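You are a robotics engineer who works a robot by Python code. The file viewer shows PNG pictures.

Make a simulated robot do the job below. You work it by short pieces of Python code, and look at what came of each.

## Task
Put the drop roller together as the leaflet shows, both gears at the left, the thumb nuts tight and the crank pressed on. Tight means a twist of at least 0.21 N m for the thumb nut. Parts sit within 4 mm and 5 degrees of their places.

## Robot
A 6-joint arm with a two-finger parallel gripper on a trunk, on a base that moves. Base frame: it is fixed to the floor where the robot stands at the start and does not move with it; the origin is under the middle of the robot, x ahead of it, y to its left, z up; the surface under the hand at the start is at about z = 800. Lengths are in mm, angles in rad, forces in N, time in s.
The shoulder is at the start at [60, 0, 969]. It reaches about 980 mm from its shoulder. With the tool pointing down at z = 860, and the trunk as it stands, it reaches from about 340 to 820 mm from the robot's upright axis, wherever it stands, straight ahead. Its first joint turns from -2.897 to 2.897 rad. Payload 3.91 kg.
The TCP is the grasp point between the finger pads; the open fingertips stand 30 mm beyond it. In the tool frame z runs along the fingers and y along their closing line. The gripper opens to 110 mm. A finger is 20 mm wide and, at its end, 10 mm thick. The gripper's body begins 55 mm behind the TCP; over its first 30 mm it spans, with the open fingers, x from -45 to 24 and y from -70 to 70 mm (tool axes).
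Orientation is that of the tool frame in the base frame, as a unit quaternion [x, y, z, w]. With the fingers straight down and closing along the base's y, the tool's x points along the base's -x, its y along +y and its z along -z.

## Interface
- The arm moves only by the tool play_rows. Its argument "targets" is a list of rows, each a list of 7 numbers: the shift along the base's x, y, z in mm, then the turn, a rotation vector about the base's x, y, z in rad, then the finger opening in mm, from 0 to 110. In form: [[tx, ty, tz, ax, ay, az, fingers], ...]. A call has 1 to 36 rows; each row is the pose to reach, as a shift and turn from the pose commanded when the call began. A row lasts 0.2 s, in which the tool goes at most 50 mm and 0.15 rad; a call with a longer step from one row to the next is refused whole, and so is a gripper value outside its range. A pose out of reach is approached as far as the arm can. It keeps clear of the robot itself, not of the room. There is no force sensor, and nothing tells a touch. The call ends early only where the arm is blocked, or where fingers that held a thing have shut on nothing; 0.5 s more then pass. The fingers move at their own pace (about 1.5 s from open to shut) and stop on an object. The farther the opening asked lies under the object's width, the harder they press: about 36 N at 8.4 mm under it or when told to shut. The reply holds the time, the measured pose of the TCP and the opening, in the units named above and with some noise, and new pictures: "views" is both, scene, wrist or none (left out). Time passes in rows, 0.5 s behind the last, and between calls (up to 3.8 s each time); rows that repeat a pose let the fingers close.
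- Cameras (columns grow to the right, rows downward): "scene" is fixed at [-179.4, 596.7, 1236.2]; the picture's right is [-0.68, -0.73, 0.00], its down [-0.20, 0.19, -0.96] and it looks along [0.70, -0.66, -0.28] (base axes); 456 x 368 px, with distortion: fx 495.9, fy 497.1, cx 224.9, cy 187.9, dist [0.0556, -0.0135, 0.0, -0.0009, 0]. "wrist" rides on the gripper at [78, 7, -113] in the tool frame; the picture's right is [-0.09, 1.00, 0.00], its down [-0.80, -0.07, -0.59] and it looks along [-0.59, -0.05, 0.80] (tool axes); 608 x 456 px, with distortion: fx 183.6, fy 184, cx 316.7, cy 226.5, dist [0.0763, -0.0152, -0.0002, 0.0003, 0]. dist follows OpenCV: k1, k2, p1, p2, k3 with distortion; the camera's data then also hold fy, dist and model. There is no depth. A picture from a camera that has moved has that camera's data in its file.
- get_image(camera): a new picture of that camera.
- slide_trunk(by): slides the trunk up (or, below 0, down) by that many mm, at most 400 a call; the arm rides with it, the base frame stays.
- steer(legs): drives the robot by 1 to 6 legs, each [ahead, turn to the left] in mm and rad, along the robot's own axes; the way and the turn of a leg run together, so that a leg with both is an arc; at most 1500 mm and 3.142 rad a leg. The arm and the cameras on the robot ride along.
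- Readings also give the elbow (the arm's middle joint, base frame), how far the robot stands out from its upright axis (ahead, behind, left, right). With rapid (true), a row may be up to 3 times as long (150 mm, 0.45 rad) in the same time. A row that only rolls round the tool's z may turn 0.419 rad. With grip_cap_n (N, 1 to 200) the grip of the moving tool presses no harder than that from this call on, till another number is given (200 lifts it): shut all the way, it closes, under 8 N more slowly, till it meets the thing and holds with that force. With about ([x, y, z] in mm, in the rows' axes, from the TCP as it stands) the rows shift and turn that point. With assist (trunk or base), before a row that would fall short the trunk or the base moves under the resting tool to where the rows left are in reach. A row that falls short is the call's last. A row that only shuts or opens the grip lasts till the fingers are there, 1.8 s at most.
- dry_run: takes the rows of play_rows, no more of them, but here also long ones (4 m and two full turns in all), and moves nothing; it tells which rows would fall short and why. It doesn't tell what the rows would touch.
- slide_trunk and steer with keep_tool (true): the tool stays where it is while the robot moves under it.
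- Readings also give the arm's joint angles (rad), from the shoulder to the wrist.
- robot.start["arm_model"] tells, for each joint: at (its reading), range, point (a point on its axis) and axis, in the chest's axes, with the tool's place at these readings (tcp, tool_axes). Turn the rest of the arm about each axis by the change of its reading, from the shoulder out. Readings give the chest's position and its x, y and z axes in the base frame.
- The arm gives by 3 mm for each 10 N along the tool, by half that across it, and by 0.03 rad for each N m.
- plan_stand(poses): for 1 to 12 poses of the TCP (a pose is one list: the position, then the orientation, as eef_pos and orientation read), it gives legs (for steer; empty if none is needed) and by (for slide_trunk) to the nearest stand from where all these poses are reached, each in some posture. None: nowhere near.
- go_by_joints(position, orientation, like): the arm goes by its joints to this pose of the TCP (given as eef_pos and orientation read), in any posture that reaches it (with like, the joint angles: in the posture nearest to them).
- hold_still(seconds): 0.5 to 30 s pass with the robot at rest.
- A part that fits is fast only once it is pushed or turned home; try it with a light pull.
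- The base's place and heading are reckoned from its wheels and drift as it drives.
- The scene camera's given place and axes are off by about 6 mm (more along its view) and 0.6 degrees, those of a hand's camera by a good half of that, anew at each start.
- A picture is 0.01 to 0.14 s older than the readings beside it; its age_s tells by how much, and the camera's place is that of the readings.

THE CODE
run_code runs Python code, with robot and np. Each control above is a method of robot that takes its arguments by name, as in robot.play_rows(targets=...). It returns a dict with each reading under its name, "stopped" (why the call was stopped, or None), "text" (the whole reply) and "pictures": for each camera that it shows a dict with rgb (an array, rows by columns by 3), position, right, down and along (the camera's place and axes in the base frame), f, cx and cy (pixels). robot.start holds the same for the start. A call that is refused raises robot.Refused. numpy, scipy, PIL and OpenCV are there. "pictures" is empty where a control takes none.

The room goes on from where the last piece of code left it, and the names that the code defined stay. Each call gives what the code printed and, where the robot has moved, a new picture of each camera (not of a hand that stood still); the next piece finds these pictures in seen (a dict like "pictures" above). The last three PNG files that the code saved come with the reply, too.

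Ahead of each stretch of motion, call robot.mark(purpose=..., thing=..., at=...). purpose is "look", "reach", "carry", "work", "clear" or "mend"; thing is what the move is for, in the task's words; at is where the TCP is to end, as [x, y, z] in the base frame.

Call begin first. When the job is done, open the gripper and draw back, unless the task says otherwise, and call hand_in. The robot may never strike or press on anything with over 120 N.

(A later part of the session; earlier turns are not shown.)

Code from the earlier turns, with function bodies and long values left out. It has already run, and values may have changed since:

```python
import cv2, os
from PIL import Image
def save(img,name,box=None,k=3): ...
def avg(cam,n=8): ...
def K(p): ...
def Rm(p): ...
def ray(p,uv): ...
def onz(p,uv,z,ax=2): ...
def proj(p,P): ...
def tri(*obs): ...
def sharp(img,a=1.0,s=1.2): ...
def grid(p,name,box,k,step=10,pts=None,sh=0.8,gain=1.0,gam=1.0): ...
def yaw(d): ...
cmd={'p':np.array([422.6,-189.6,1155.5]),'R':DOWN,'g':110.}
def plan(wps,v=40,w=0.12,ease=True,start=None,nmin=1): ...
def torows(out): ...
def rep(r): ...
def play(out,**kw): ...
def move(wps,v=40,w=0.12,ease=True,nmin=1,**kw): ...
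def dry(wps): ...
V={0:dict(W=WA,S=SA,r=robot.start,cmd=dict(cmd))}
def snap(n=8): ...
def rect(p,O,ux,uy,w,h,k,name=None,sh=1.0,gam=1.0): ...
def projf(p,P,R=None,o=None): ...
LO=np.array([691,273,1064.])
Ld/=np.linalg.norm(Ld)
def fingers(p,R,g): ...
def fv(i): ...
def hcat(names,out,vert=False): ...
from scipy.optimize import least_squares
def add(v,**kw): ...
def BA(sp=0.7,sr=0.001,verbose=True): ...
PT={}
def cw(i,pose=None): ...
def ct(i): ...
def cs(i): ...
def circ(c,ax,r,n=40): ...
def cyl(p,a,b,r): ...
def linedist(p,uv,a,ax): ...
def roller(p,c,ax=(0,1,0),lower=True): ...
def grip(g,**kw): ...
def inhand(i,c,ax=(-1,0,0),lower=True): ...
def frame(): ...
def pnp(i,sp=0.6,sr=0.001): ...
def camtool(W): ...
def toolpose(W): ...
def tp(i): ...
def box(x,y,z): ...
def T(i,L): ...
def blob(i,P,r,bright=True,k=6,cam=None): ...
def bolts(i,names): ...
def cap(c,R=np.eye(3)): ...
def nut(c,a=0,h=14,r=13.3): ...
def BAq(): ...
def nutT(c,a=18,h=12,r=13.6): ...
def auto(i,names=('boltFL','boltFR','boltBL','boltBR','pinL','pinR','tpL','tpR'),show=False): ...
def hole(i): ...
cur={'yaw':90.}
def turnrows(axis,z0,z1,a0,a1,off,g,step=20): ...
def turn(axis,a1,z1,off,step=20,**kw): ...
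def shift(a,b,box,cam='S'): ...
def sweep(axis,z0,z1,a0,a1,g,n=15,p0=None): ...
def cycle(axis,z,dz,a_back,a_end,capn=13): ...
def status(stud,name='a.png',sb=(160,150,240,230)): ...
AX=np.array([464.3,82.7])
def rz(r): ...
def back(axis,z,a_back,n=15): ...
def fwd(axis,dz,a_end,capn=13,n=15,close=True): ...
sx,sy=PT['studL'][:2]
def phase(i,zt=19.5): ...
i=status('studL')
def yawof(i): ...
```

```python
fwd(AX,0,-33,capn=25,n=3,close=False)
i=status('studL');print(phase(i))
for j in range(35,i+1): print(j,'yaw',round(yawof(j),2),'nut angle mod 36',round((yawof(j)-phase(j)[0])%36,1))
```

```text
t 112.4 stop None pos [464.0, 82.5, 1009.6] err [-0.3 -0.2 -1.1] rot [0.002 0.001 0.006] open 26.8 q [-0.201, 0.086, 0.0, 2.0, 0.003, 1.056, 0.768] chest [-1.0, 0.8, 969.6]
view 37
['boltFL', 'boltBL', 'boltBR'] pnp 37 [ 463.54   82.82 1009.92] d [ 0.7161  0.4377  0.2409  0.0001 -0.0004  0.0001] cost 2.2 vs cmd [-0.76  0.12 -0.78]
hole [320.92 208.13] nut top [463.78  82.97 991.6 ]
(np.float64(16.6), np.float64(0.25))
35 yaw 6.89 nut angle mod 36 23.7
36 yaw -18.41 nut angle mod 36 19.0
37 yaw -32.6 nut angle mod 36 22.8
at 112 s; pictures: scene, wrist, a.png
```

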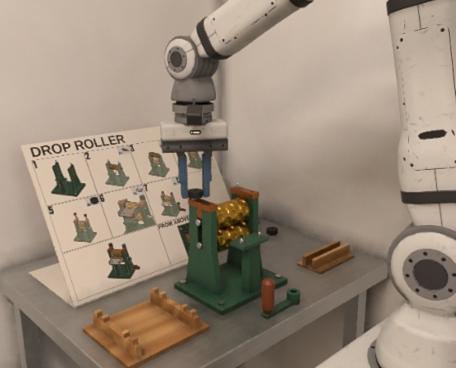

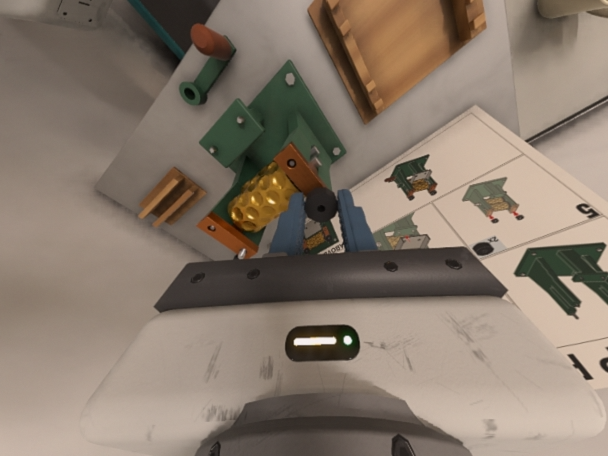

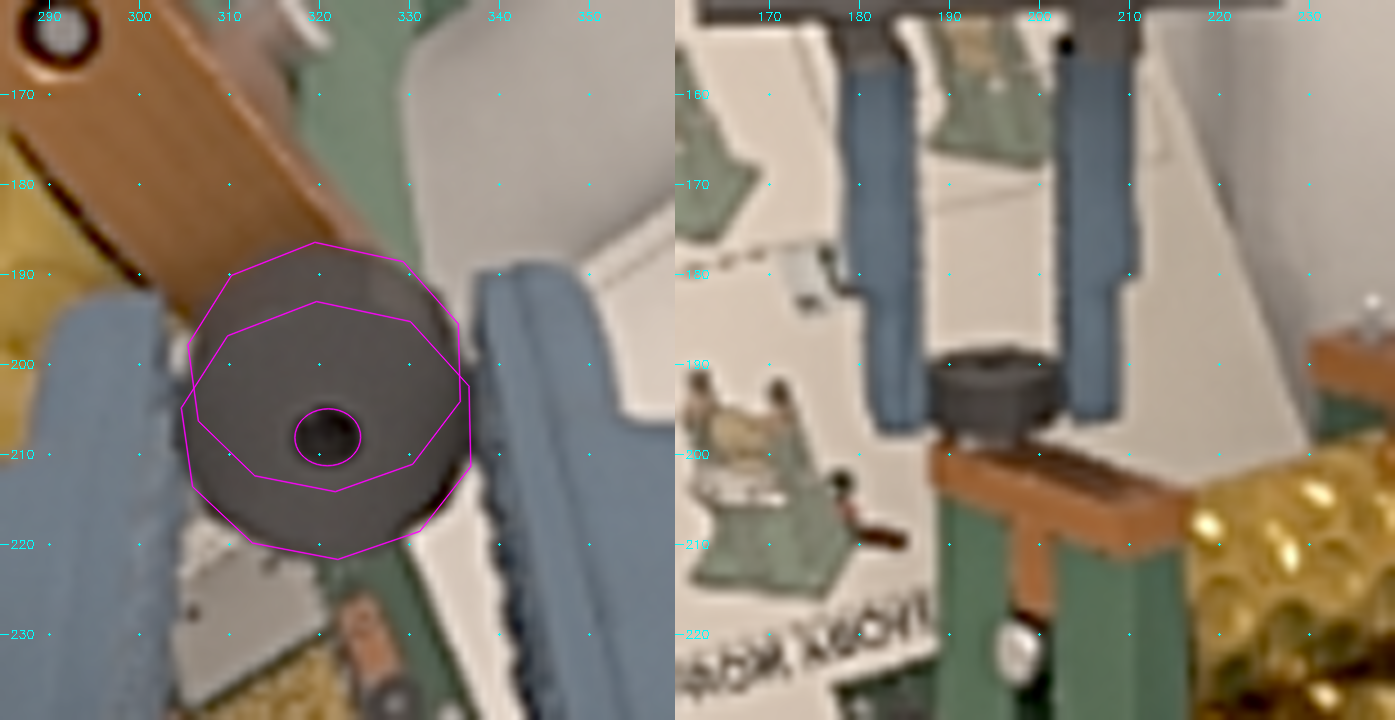

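```python
def edgepts(p,A,B,w=5,n=25):
    out=[]
    for s in np.linspace(0,1,n):
        P=np.array(A,float)*(1-s)+np.array(B,float)*s;u=projf(p,P)[0];d=projf(p,P+(np.array(B)-A)*.001)[0]-u;nn=np.array([-d[1],d[0]])/np.linalg.norm(d)
        tt=np.arange(-w,w,.1);uv=(u+np.outer(tt,nn)).astype(np.float32);v=cv2.remap(p['rgb'].astype(np.float32),uv[None,:,0],uv[None,:,1],cv2.INTER_CUBIC)[0]
        g=np.linalg.norm(cv2.GaussianBlur(np.gradient(v,axis=0),(1,0),sigmaX=.01,sigmaY=4),axis=1);ww=np.clip(g-.7*g.max(),0,None);out.append(u+nn*(ww@tt)/ww.sum())
    return np.array(out)
E=[(cw(j),edgepts(cw(j),[282,-250,801],[282,-60,801])) for j in(0,13,14,18,19)]+[(cw(j),edgepts(cw(j),[282,-240,801],[282,-190,801],w=3)) for j in(23,24)]+[(cw(j),edgepts(cw(j),[282,150,801],[282,260,801],w=3)) for j in(4,5,10)]
def sd(p,uv,a,ax):
    o,d=ray(p,uv);n=np.cross(d,ax);return (o-a)@n/np.linalg.norm(n)
s=least_squares(lambda x:[sd(p,uv,np.array([x[0],0,x[1]]),np.array([x[2],1.,0])) for p,U in E for uv in U],[282,801,0],loss='soft_l1');print(s.x,s.fun.reshape(len(E),-1).mean(1).round(2))
grid(cs(37),'1.bmp',(178,178,222,214),16,gam=.6,sh=1.2,pts=cap([444.9,82.9,973])[:2]);
im=rect(cw(5),LO+Ld*200+[4,-70,0],[0,-1,0],Ld,65,50,11.5,'2.bmp');hcat(['1.bmp','2.bmp'],'a.png')
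rect(cw(4),LO+Ld*108+[4,-62,0],[0,-1,0],Ld,45,30,16,'1.bmp',gam=.6);rect(cw(37),LO+Ld*108+[4,-62,0],[0,-1,0],Ld,45,30,16,'2.bmp',gam=.6);hcat(['1.bmp','2.bmp'],'b.png')
```

```text
[281.48948829 799.22298415   0.00188669] [ 0.03 -0.46  0.05  0.05  0.31 -0.03  0.46 -0.4  -0.52  0.58]
at 112 s; pictures: a.png, b.png
```

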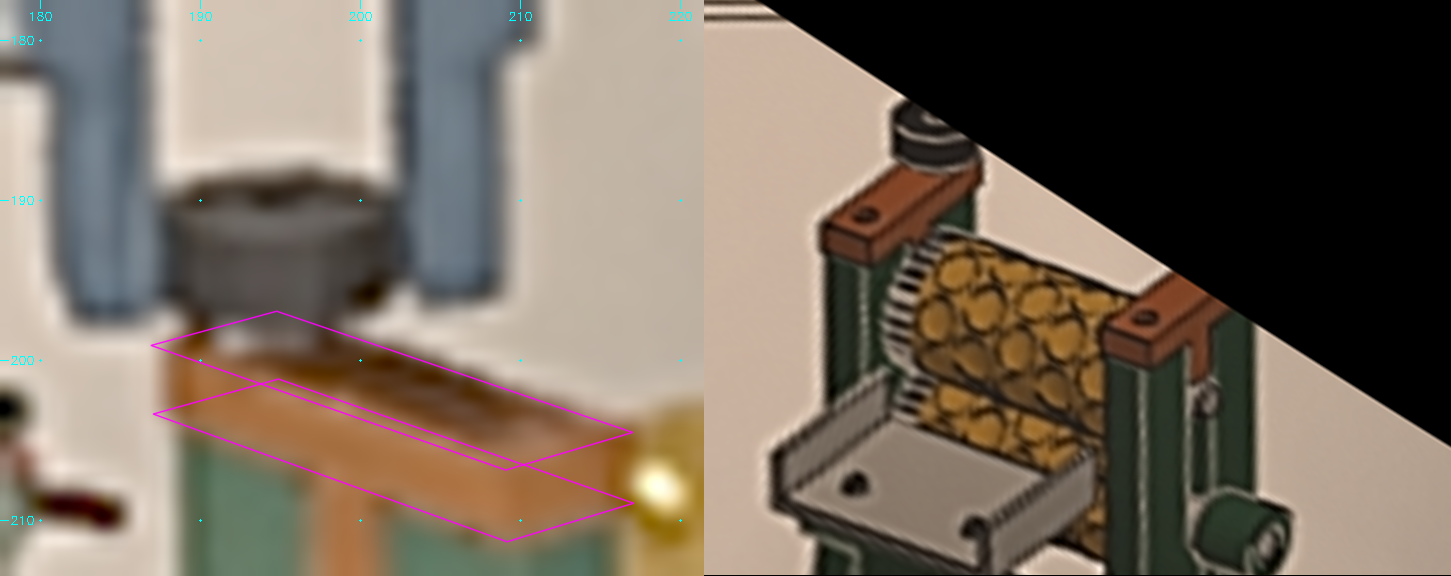

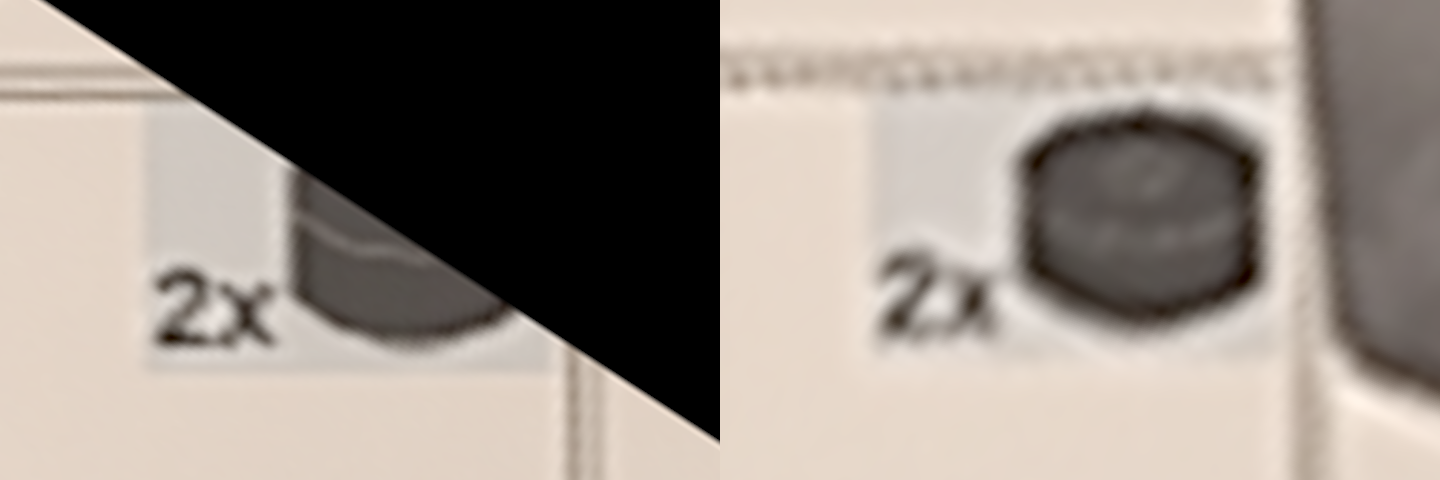

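```python
fwd(AX,0,-56,capn=200,n=4)
i=status('studL');print(phase(i))
for j in range(35,i+1): print(j,'yaw',round(yawof(j),2),'nut angle mod 36',round((yawof(j)-phase(j)[0])%36,1))
ims=[rect(cw(j),PT['nut2']+[20,20,0],[0,-1,0],[-1,0,0],40,40,15,gam=.55) for j in(23,24)]
Image.fromarray(np.hstack(ims)).save('b.png')
```

```text
t 113.7 stop None pos [464.1, 82.4, 1009.6] err [-0.2 -0.3 -1.1] rot [ 0.004 -0.002  0.01 ] open 25.3 q [-0.201, 0.082, 0.0, 2.004, 0.002, 1.052, 1.169] chest [-0.5, 0.8, 969.5]
view 38
['boltFL', 'boltBL'] pnp 38 [ 463.6    83.18 1009.7 ] d [ 0.1153  0.5109 -0.0609  0.0003 -0.0001 -0.0001] cost 0.5 vs cmd [-0.7   0.48 -1.  ]
hole [320.82 207.91] nut top [463.94  83.04 990.86]
(np.float64(-1.1), np.float64(0.14))
35 yaw 6.89 nut angle mod 36 23.7
36 yaw -18.41 nut angle mod 36 19.0
37 yaw -32.6 nut angle mod 36 22.8
38 yaw -55.6 nut angle mod 36 17.5
at 114 s; pictures: scene, wrist, a.png, b.png
```

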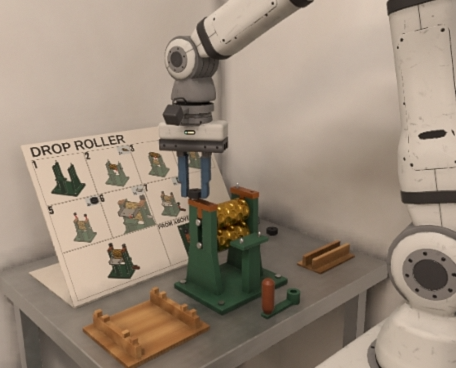

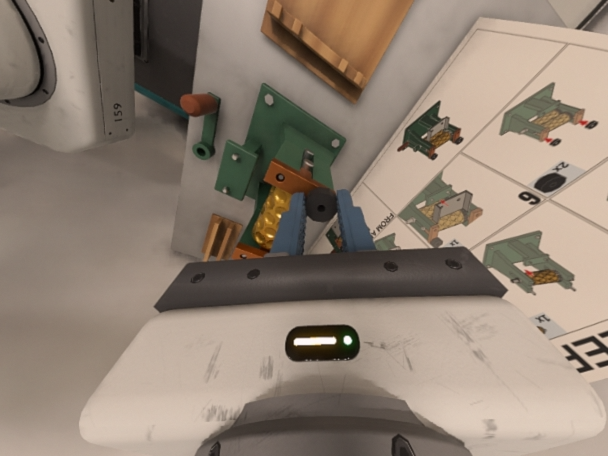

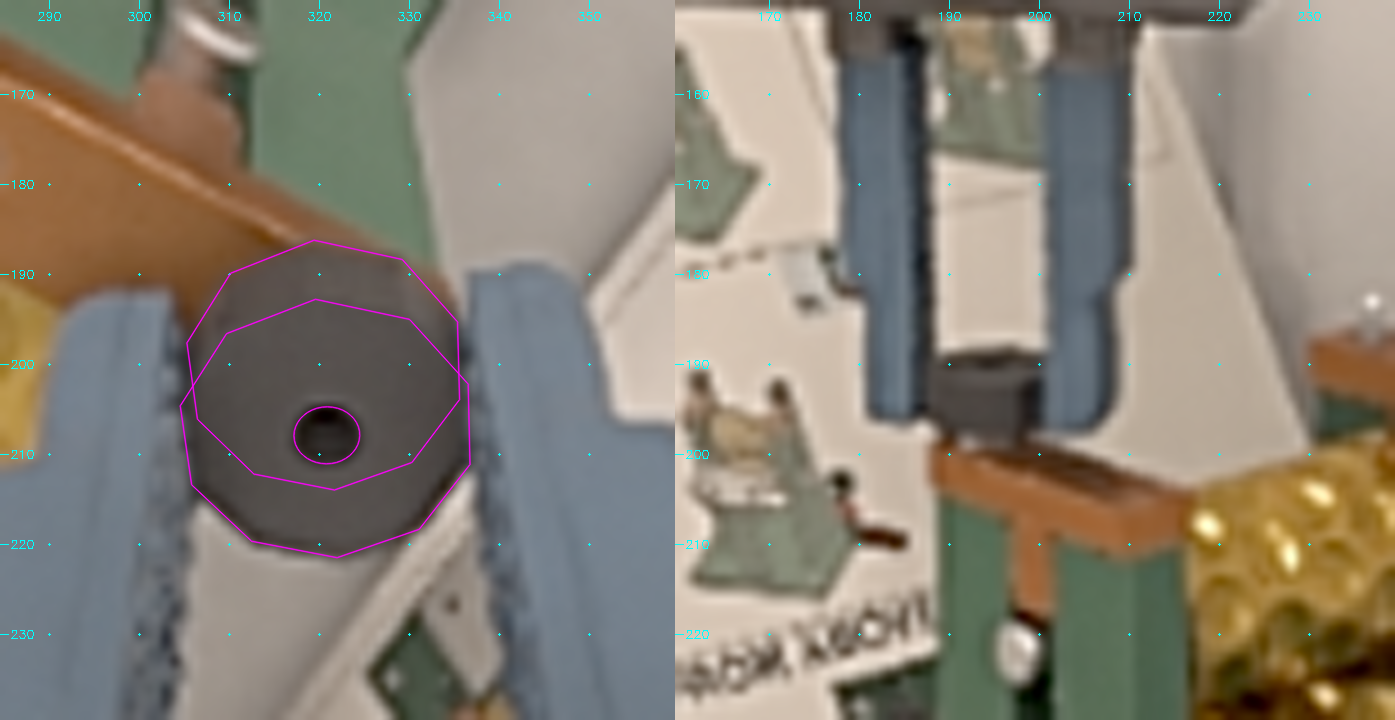

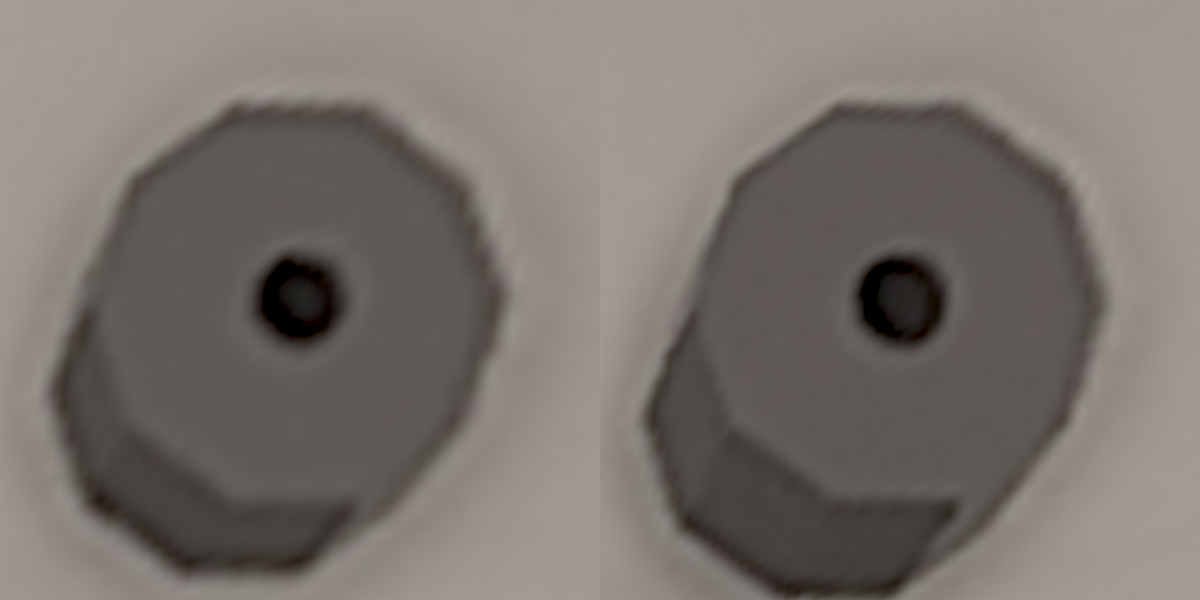

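```python
robot.mark(purpose='clear',thing='first thumb nut',at=[466,72,1042])
grip(39)
move([([464.3,82.7,1030],None,39),([467,70,1044],yaw(-54),42)],v=[20,30],ease=False)
robot.mark(purpose='reach',thing='second thumb nut',at=[547,-216,835])
move([([495,-70,1045],None,42),([535,-195,975],None,42),([547.5,-215.5,872],None,42)],v=[40,42,28])
W,S=snap();i=max(V)
t,R=tp(i);P,uv,r=blob(i,PT['nut2'],6.5,False);print(t,P,r)
grid(cw(i),'b.png',(260,120,380,230),10,pts=nut(PT['nut2'],h=12),gam=.7)
```

```text
t 114.2 stop None pos [462.7, 81.3, 1010.7] err [-1.6 -1.4  0. ] rot [ 0.002 -0.001 -0.004] open 39.2 q [-0.201, 0.08, 0.0, 2.004, 0.002, 1.054, 1.178] chest [-0.8, 0.7, 969.6]
t 115.2 stop None pos [465.5, 69.0, 1043.8] err [-1.5 -1.  -0.2] rot [ 0.004 -0.002 -0.004] open 42.4 q [-0.168, 0.051, 0.0, 1.944, 0.002, 1.143, 1.114] chest [-0.8, 0.6, 969.5]
t 118.2 stop None pos [546.4, -214.9, 869.8] err [-1.1  0.6 -2.2] rot [ 0.004 -0.002 -0.004] open 42.4 q [0.419, 0.522, 0.0, 1.789, 0.003, 0.829, 0.527] chest [-0.8, 0.6, 969.6]
view 39
[ 545.13138939 -215.57447909  869.44961774] [ 547.39630664 -216.49883767  815.8815369 ] 2.88448725897567
at 118 s; pictures: scene, wrist, b.png
```

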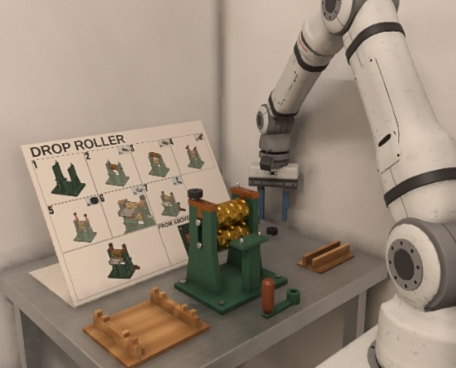

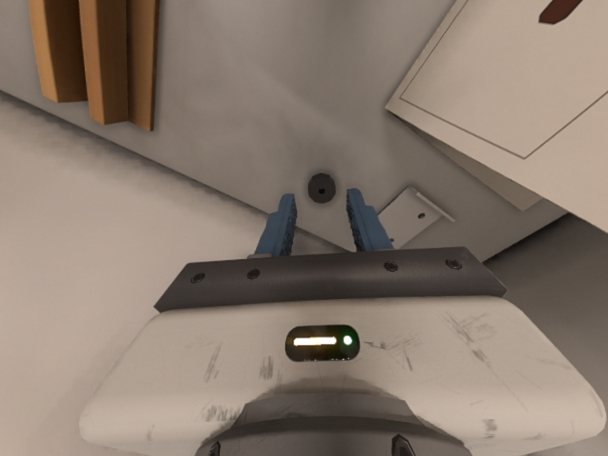

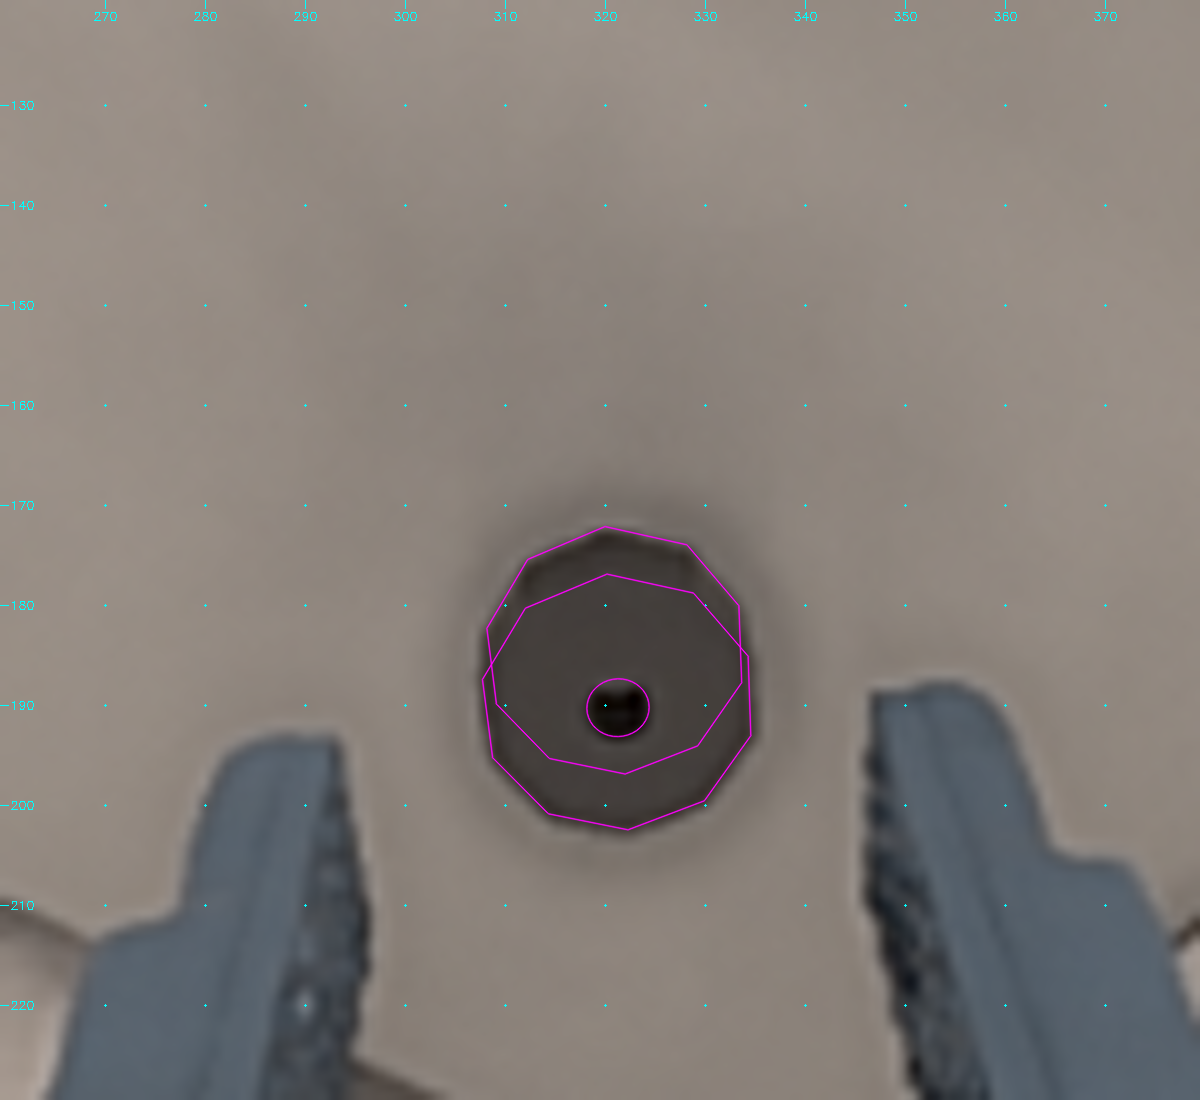

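```python
add(39,nut2=uv)
xy=cmd['p'][:2]+[1.2,-.7]
move([([*xy,850],None,None),([*xy,836],None,None)],v=[18,9])
grip(0)
W,S=snap();ig=max(V)
robot.mark(purpose='carry',thing='second thumb nut',at=[463.8,-21.3,1012])
move([([xy[0],xy[1]+2,875],None,None),([520,-170,1010],yaw(-20),None),([480,-70,1055],yaw(45),None),([465,-24,1048],yaw(84),None),([464.5,-21.3,1026],yaw(90),None)],v=[22,40,40,30,14],w=.145);cur['yaw']=90
W,S=snap();i=max(V)
t,R=auto(i,show=True)
zt=tp(ig)[0][2]-815.7;NUT=onz(ct(i),hole(i)-[0,.25],zt);print(tp(ig)[0],hole(ig),hole(i),NUT,'boss bottom',t+R@(NUT+[0,0,16.5]))
grid(cw(i),'a.png',(240,90,440,240),7,pts=[PT[k][None] for k in('pinL','pinR','studR','tpL','tpR','boltFR','boltBR')]+T(i,nutT(NUT)),gam=.7)
grid(cs(i),'b.png',(200,140,280,220),12,pts=[PT[k][None] for k in('studR',)]+T(i,[circ(NUT,[0,0,1],13.3),circ(NUT+[0,0,16.5],[0,0,1],6)]),gam=.7)
```

```text
t 119.3 stop None pos [548.3, -216.3, 835.2] err [-0.4 -0.1 -0.8] rot [ 0.004 -0.002 -0.004] open 42.4 q [0.417, 0.583, 0.0, 1.799, 0.003, 0.757, 0.527] chest [-0.7, 0.5, 969.5]
t 120.1 stop None pos [548.5, -216.4, 834.9] err [-0.2 -0.2 -1.1] rot [ 0.004 -0.002  0.002] open 26.3 q [0.417, 0.585, 0.0, 1.799, 0.003, 0.757, 0.522] chest [-0.7, 0.6, 969.6]
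view 40
t 125.8 stop None pos [464.1, -21.9, 1024.0] err [-0.4 -0.6 -2. ] rot [-0.    -0.003  0.   ] open 26.3 q [0.054, 0.054, 0.0, 1.997, 0.0, 1.089, -1.625] chest [-0.9, 0.6, 969.6]
view 41
boltFL [2.32 0.86 0.  ] 5.4 False
boltFR [0.38 0.03 0.  ] 5.6 True
boltBL [ 5.76 -1.95  0.  ] 7.4 False
boltBR [ 0.93 -0.36  0.  ] 5.7 True
pinR [ 1.03 -0.87  0.  ] 2.5 True
tpL [0.73 1.63 0.  ] 2.6 True
tpR [ 0.74 -0.02  0.  ] 2.1 True
['boltFR', 'boltBR', 'pinR', 'tpL', 'tpR'] pnp 41 [ 463.96  -21.75 1023.77] d [-0.7312  0.2123 -0.1101 -0.0002 -0.      0.0003] cost 5.5 vs cmd [-0.54 -0.45 -2.23]
[ 547.8748782  -216.08206414  834.34748749] [320.89 207.35] [320.74 207.26] [ 0.64908188  0.1521642  18.64748749] boss bottom [463.82951808 -22.46964689 988.62266303]
at 126 s; pictures: scene, wrist, a.png, b.png
```

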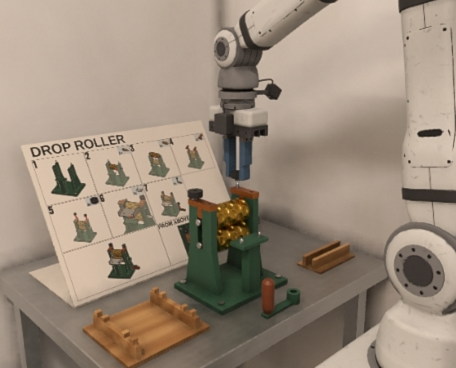

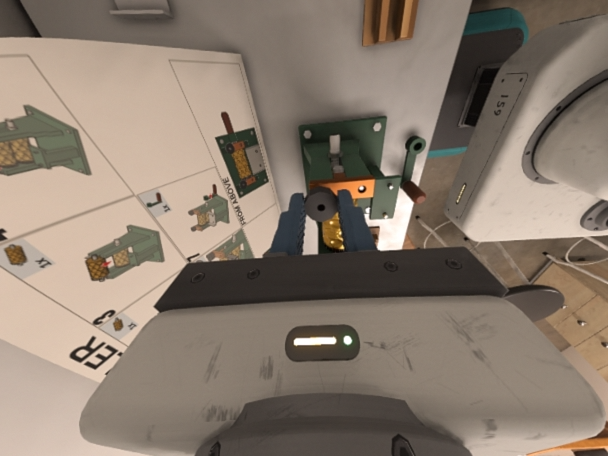

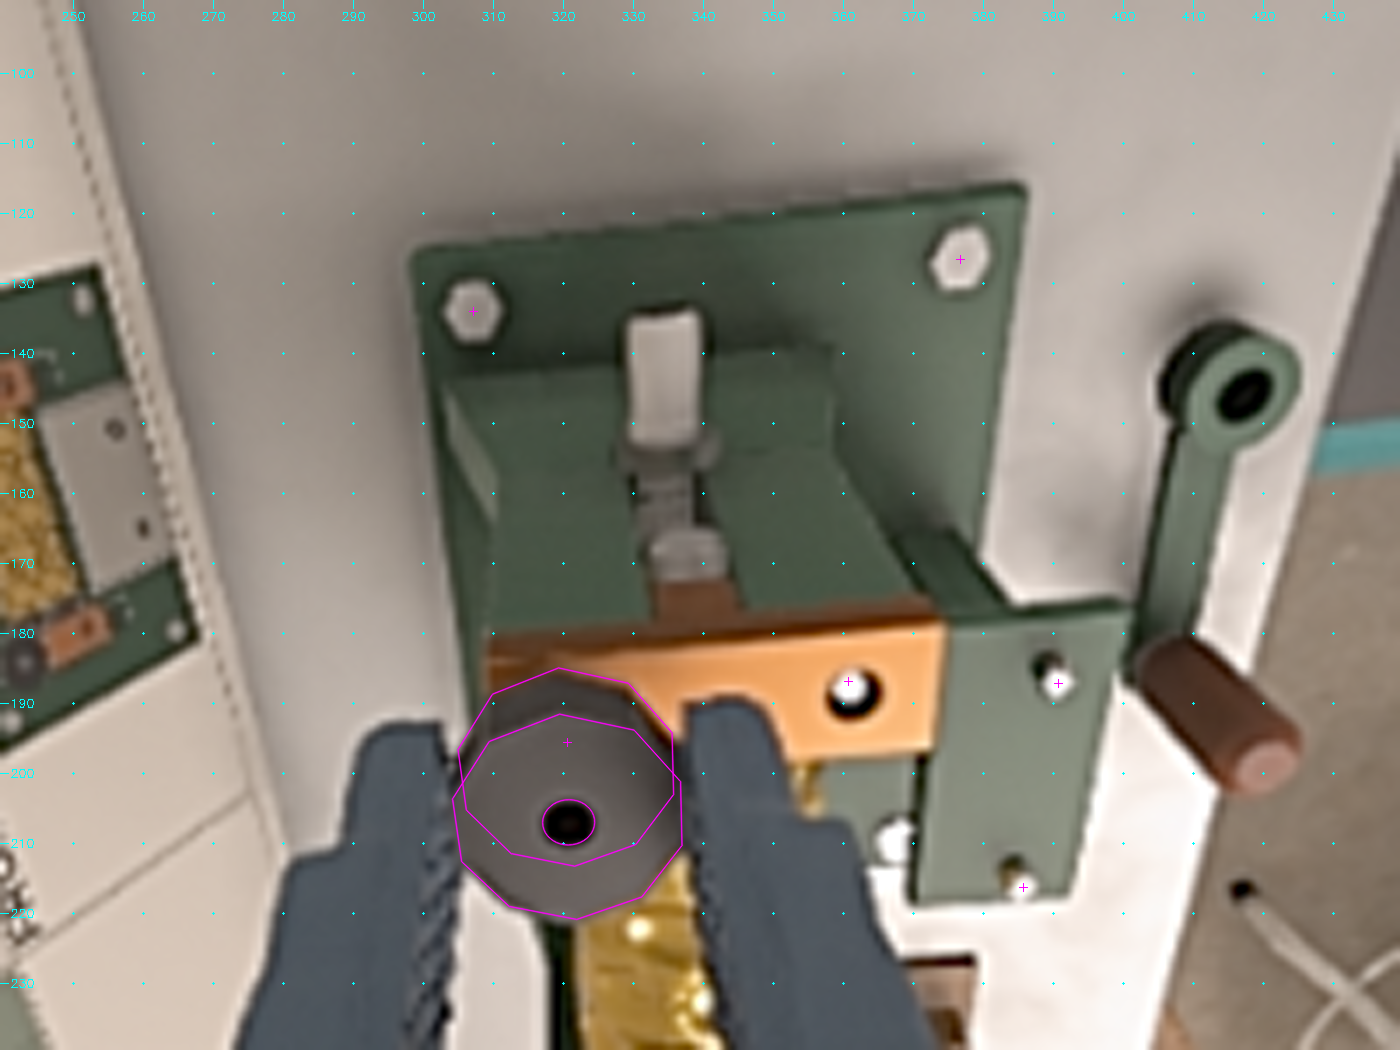

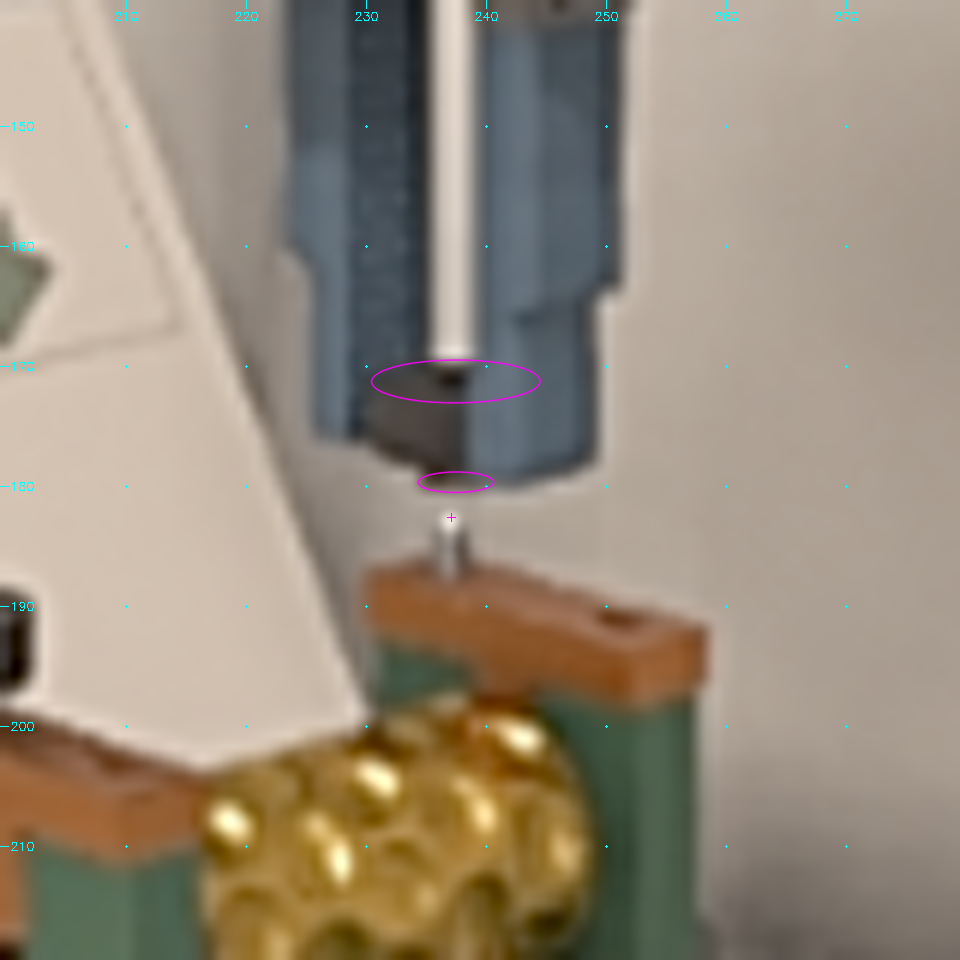

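```python
xy=cmd['p'][:2]+[0,.6]
move([([*xy,1019],None,None),([*xy,1011],None,None)],v=3.5)
W,S=snap();i=max(V);t,R=auto(i);print('nut top',t+R@NUT,hole(i))
grid(cs(i),'b.png',(200,140,280,220),12,gam=.7)
```

```text
t 127.1 stop None pos [463.9, -19.9, 1013.5] err [-0.6  0.8  2.5] rot [ 0.     0.    -0.003] open 26.2 q [0.051, 0.066, 0.0, 2.016, 0.0, 1.061, -1.621] chest [-1.3, 0.6, 969.7]
view 42
['boltFR', 'boltBR', 'tpL', 'tpR'] pnp 42 [ 463.69  -20.58 1012.74] d [ 0.3207 -0.288  -0.644  -0.0002 -0.0002  0.0002] cost 3.2 vs cmd [-0.81  0.12  1.74]
nut top [463.51300275 -21.25843644 994.09525075] [320.71 207.51]
at 127 s; pictures: scene, wrist, b.png
```

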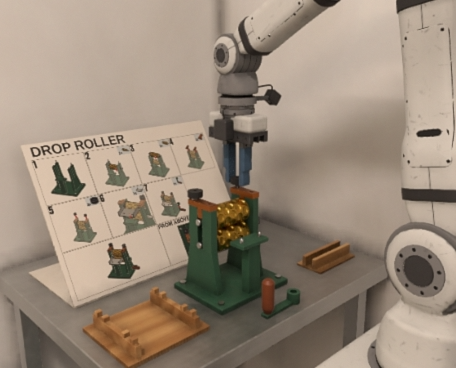

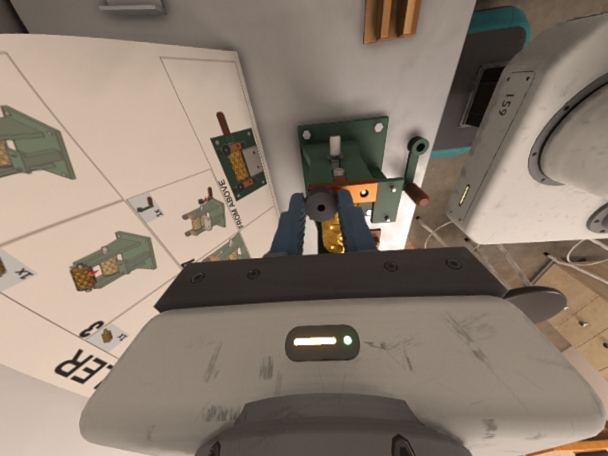

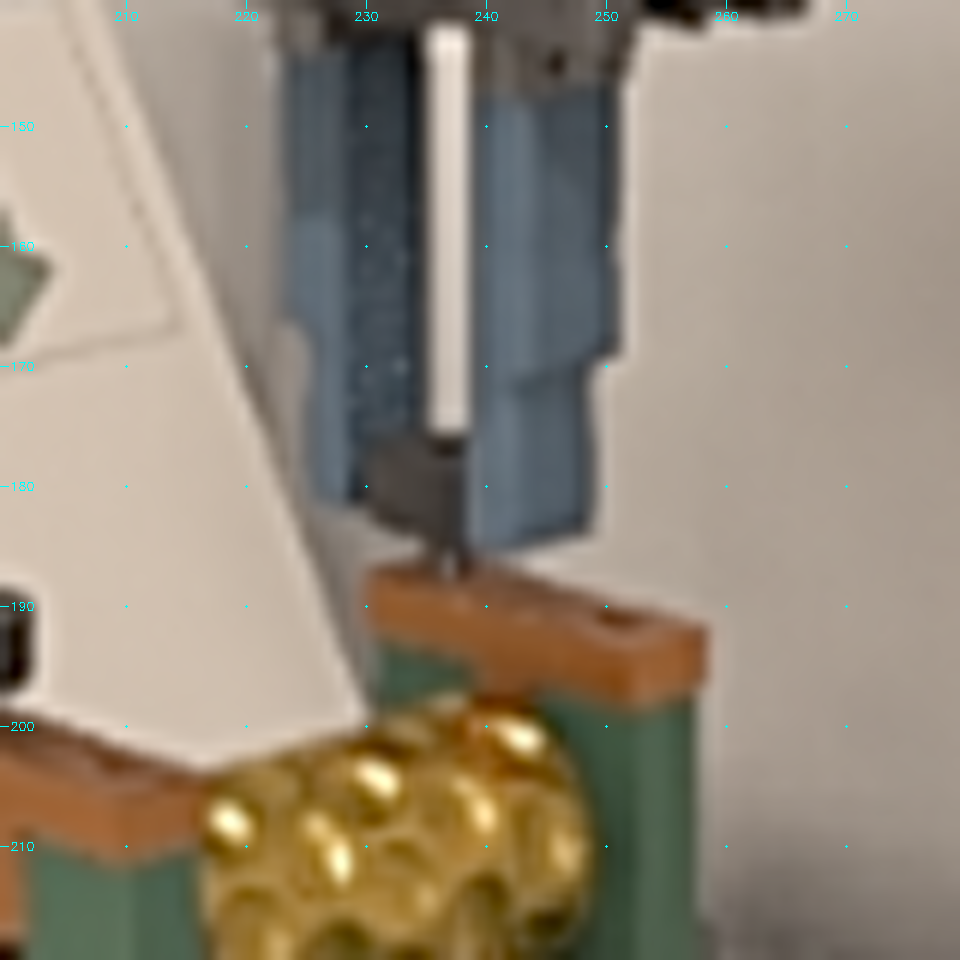

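```python
AX=np.array([464.4,-21.4])
robot.mark(purpose='work',thing='second thumb nut',at=[464,-21.3,1009.5])
out=turnrows(AX,1011,1009.7,90,-166,NUT,0,step=18)
p,R,g=out[-1];out+=[(p+[0,0,3],R,0),(p+[0,0,6.3],R,0)]
play(out);cur['yaw']=-166
SB=(200,140,280,220)
i=status('studR',sb=SB);print(phase(i))
```

```text
t 130.7 stop None pos [463.2, -21.5, 1011.8] err [-0.5 -0.1 -4.2] rot [-0.     0.002  0.   ] open 26.1 q [0.052, 0.063, 0.0, 2.019, 0.0, 1.063, 2.845] chest [-0.3, 0.7, 969.2]
view 43
['boltBL', 'boltBR'] pnp 43 [ 463.34  -21.2  1012.1 ] d [ 0.6242 -0.0235  0.0382 -0.     -0.0003 -0.0002] cost 0.9 vs cmd [-0.4   0.21 -3.9 ]
hole [320.67 207.48] nut top [463.73 -21.17 993.81]
(np.float64(-1.4), np.float64(0.28))
at 131 s; pictures: scene, wrist, a.png
```

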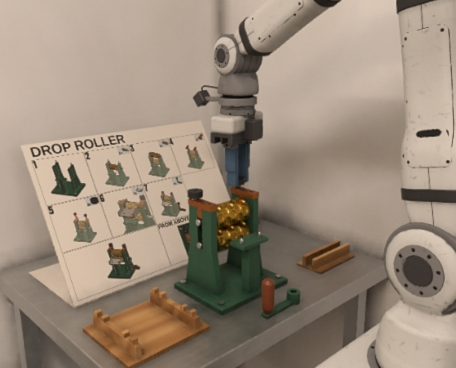

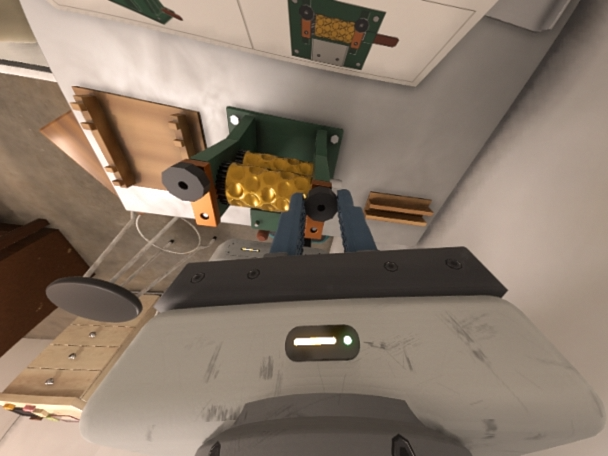

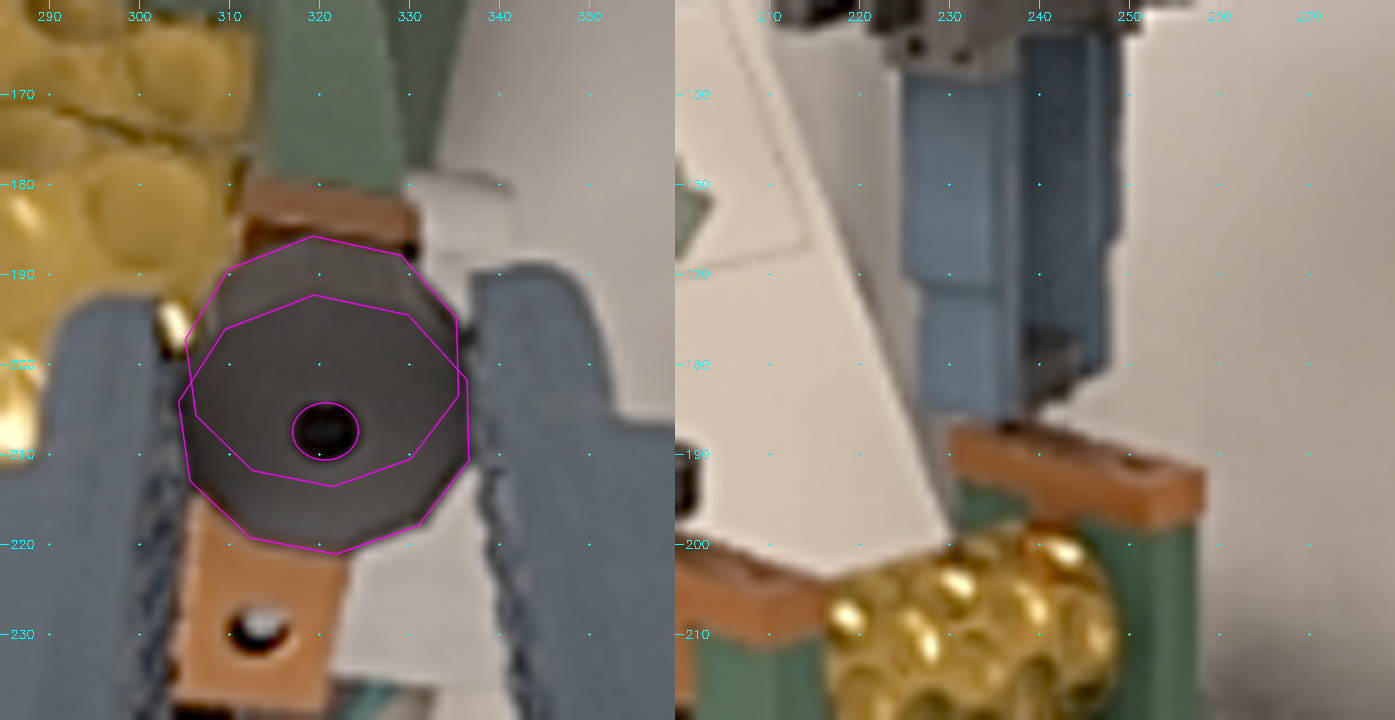

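```python
z=1013.2
for k in range(3):
    r=cycle(AX,z,.9,158,-166,capn=200);z-=.9
    i=status('studR','abc'[k]+'.png',SB);print(phase(i))
    if r['stopped'] or rz(r)>.009: break
```

```text
t 138.6 stop None pos [464.0, -21.1, 1011.0] err [-0.4  0.3 -1.3] rot [-0.004  0.001 -0.004] open 26.8 q [0.051, 0.065, 0.0, 2.021, -0.003, 1.056, 2.852] chest [-0.4, 0.7, 969.6]
view 44
['boltBL', 'boltBR'] pnp 44 [ 463.57  -20.79 1010.78] d [ 0.1538 -0.0307  0.0648  0.     -0.0001  0.0001] cost 0.2 vs cmd [-0.83  0.61 -1.52]
hole [320.71 208.3 ] nut top [463.68 -20.91 993.18]
(np.float64(-3.1), np.float64(0.23))
t 146.5 stop None pos [463.7, -21.3, 1010.5] err [-0.7  0.1 -0.9] rot [-0.002  0.002  0.   ] open 26.7 q [0.052, 0.068, 0.0, 2.021, -0.003, 1.056, 2.847] chest [-1.2, 0.8, 969.6]
view 45
['boltBL', 'boltBR'] pnp 45 [ 463.56  -20.99 1010.22] d [ 0.5149 -0.1649  0.109  -0.0001 -0.0003 -0.0002] cost 1.0 vs cmd [-0.84  0.41 -1.18]
hole [320.54 207.47] nut top [463.68 -20.94 991.45]
(np.float64(-2.2), np.float64(0.28))
t 154.4 stop None pos [464.6, -21.5, 1010.0] err [ 0.2 -0.1 -0.5] rot [-0.002  0.002 -0.006] open 25.8 q [0.054, 0.068, 0.0, 2.025, 0.002, 1.051, 2.848] chest [-0.6, 0.8, 969.6]
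view 46
['boltBL', 'boltBR'] pnp 46 [ 464.17  -21.17 1009.06] d [-0.6151 -0.2836  0.106  -0.0002  0.0003 -0.    ] cost 0.9 vs cmd [-0.23  0.23 -1.44]
hole [320.7  208.81] nut top [463.75 -21.27 991.39]
(np.float64(-3.0), np.float64(0.2))
at 154 s; pictures: scene, wrist, a.png, b.png, c.png
```

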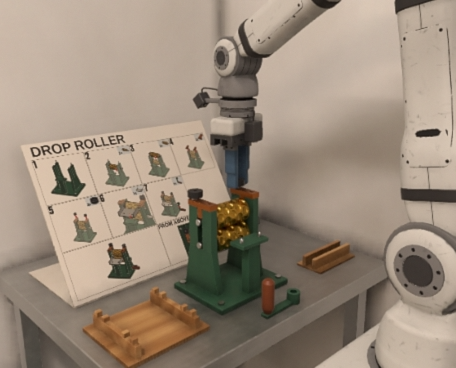

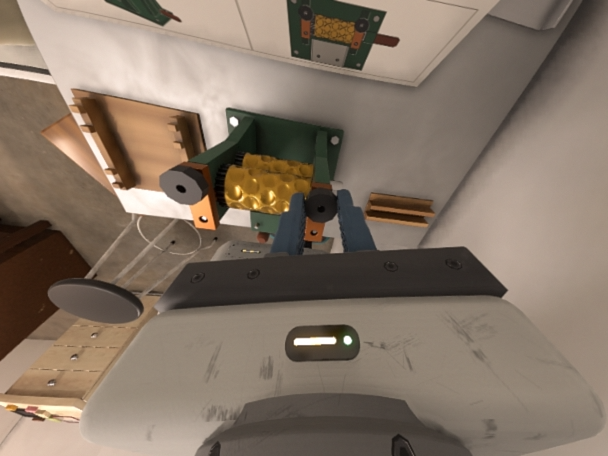

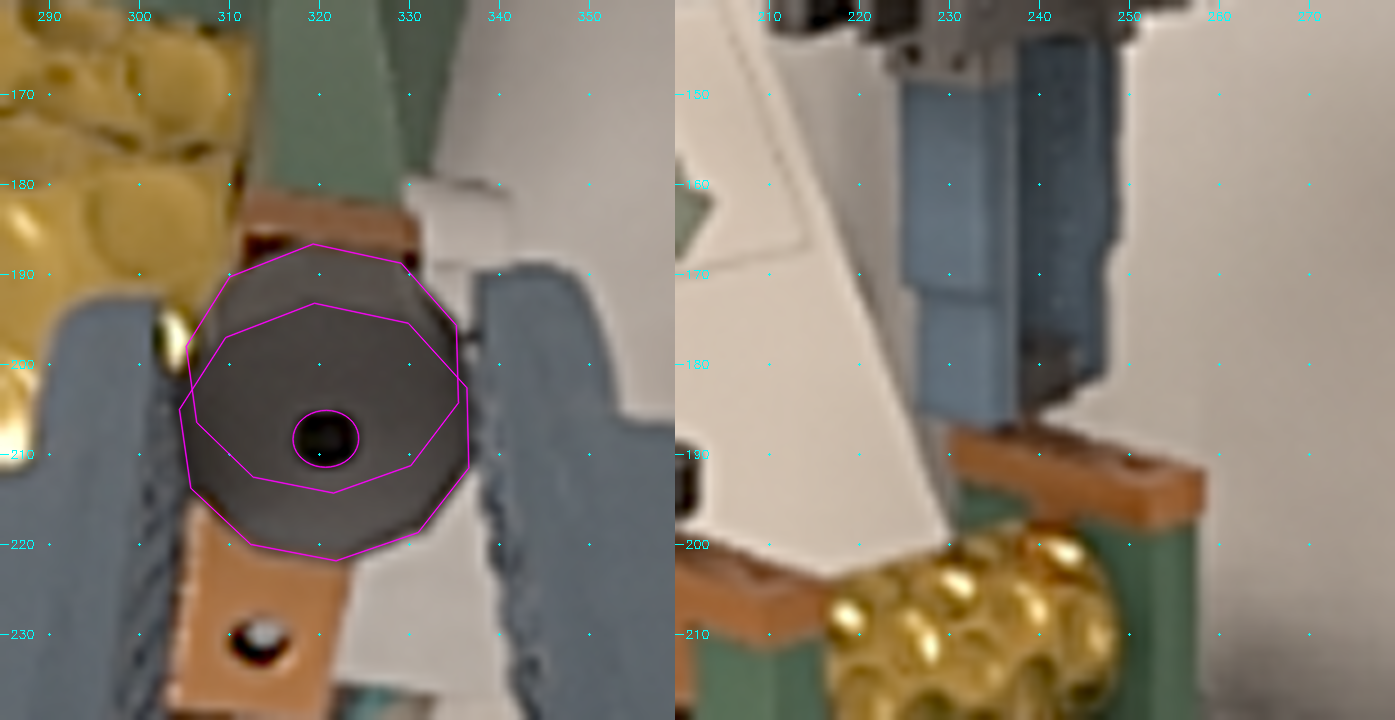

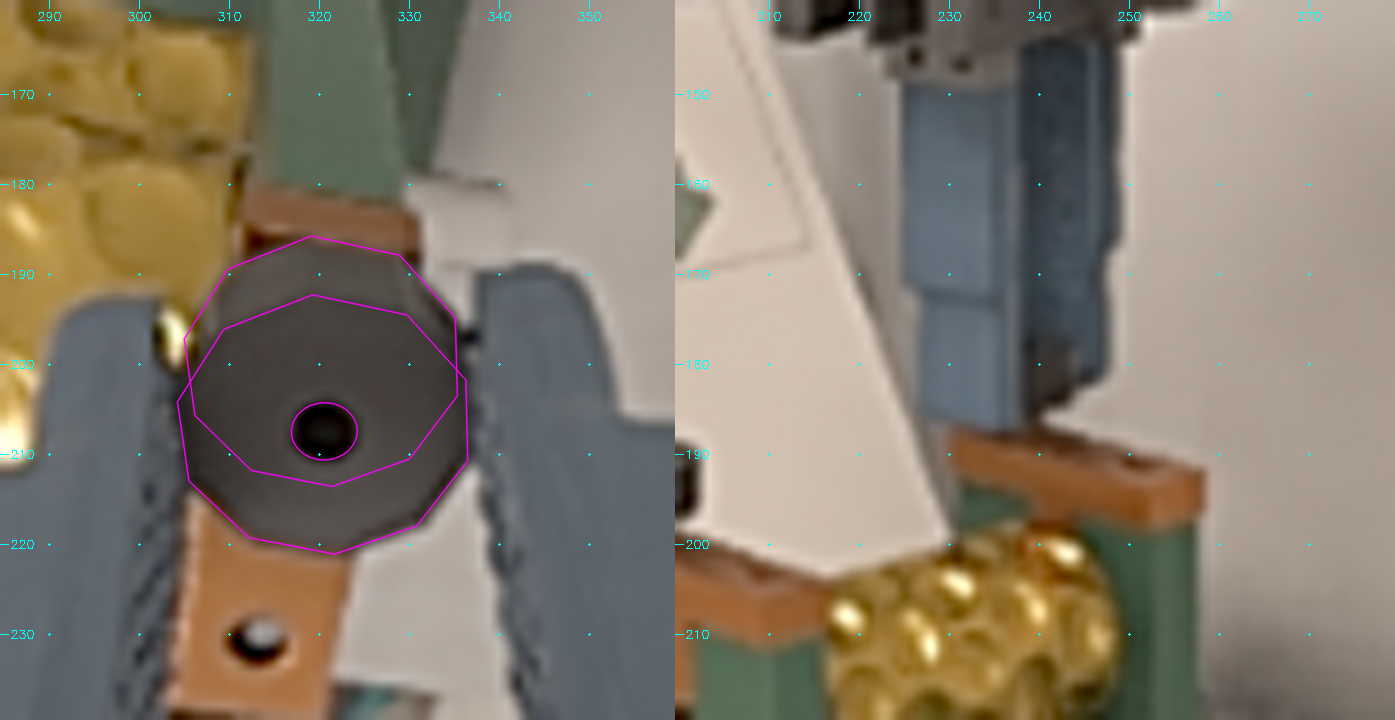

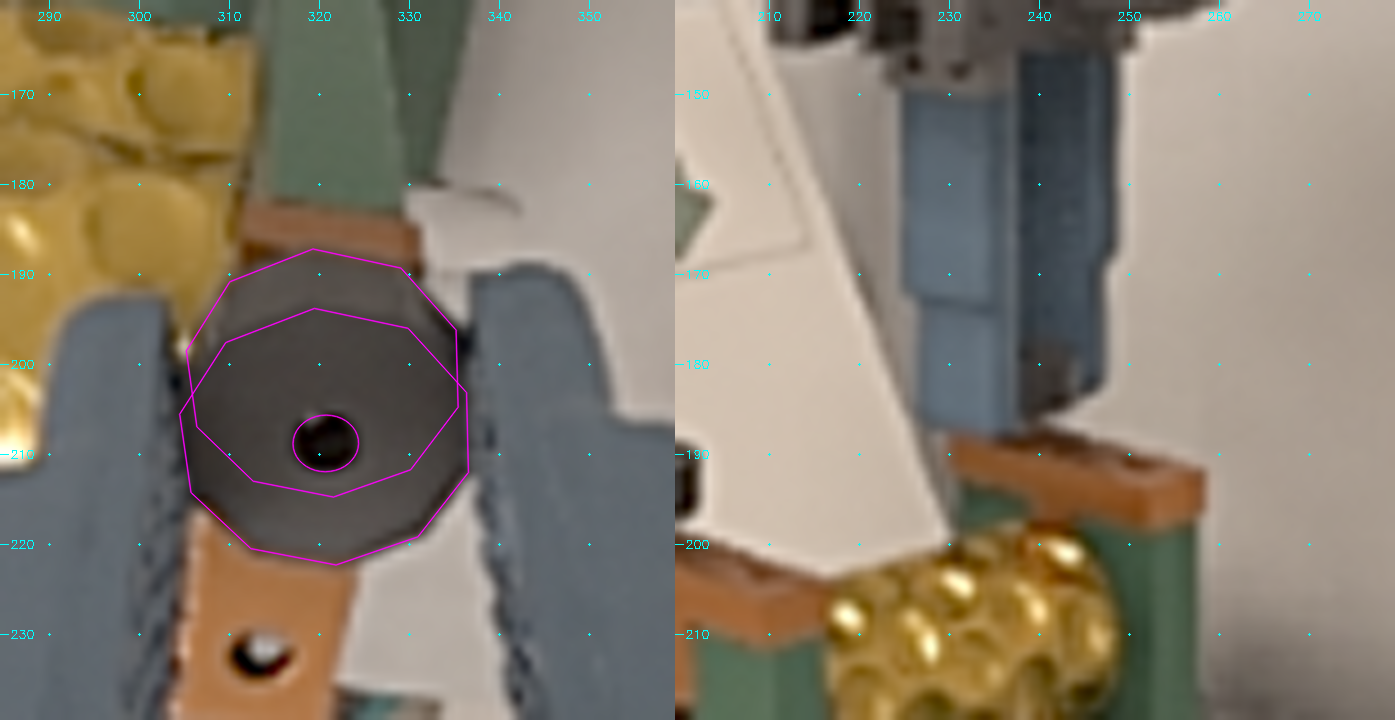

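```python
r=cycle(AX,1010.8,.6,158,-94,capn=200)
i=status('studR','a.png',SB);print(phase(i),'nut angle',round((yawof(i)-phase(i)[0])%36,1))
```

```text
t 162.2 stop None pos [464.0, -21.1, 1008.5] err [-0.4  0.3 -1.7] rot [ 0.001 -0.004  0.01 ] open 24.9 q [0.054, 0.065, 0.0, 2.026, 0.002, 1.045, 1.576] chest [-0.7, 0.8, 969.6]
view 47
['boltFR'] pnp 47 [ 463.57  -21.72 1009.1 ] d [ 0.2026  0.0905 -0.093   0.0001 -0.0001 -0.    ] cost 0.1 vs cmd [-0.83 -0.32 -1.1 ]
hole [320.62 207.43] nut top [463.73 -21.29 990.68]
(np.float64(-4.0), np.float64(0.27)) nut angle 18.5
at 162 s; pictures: scene, wrist, a.png
```

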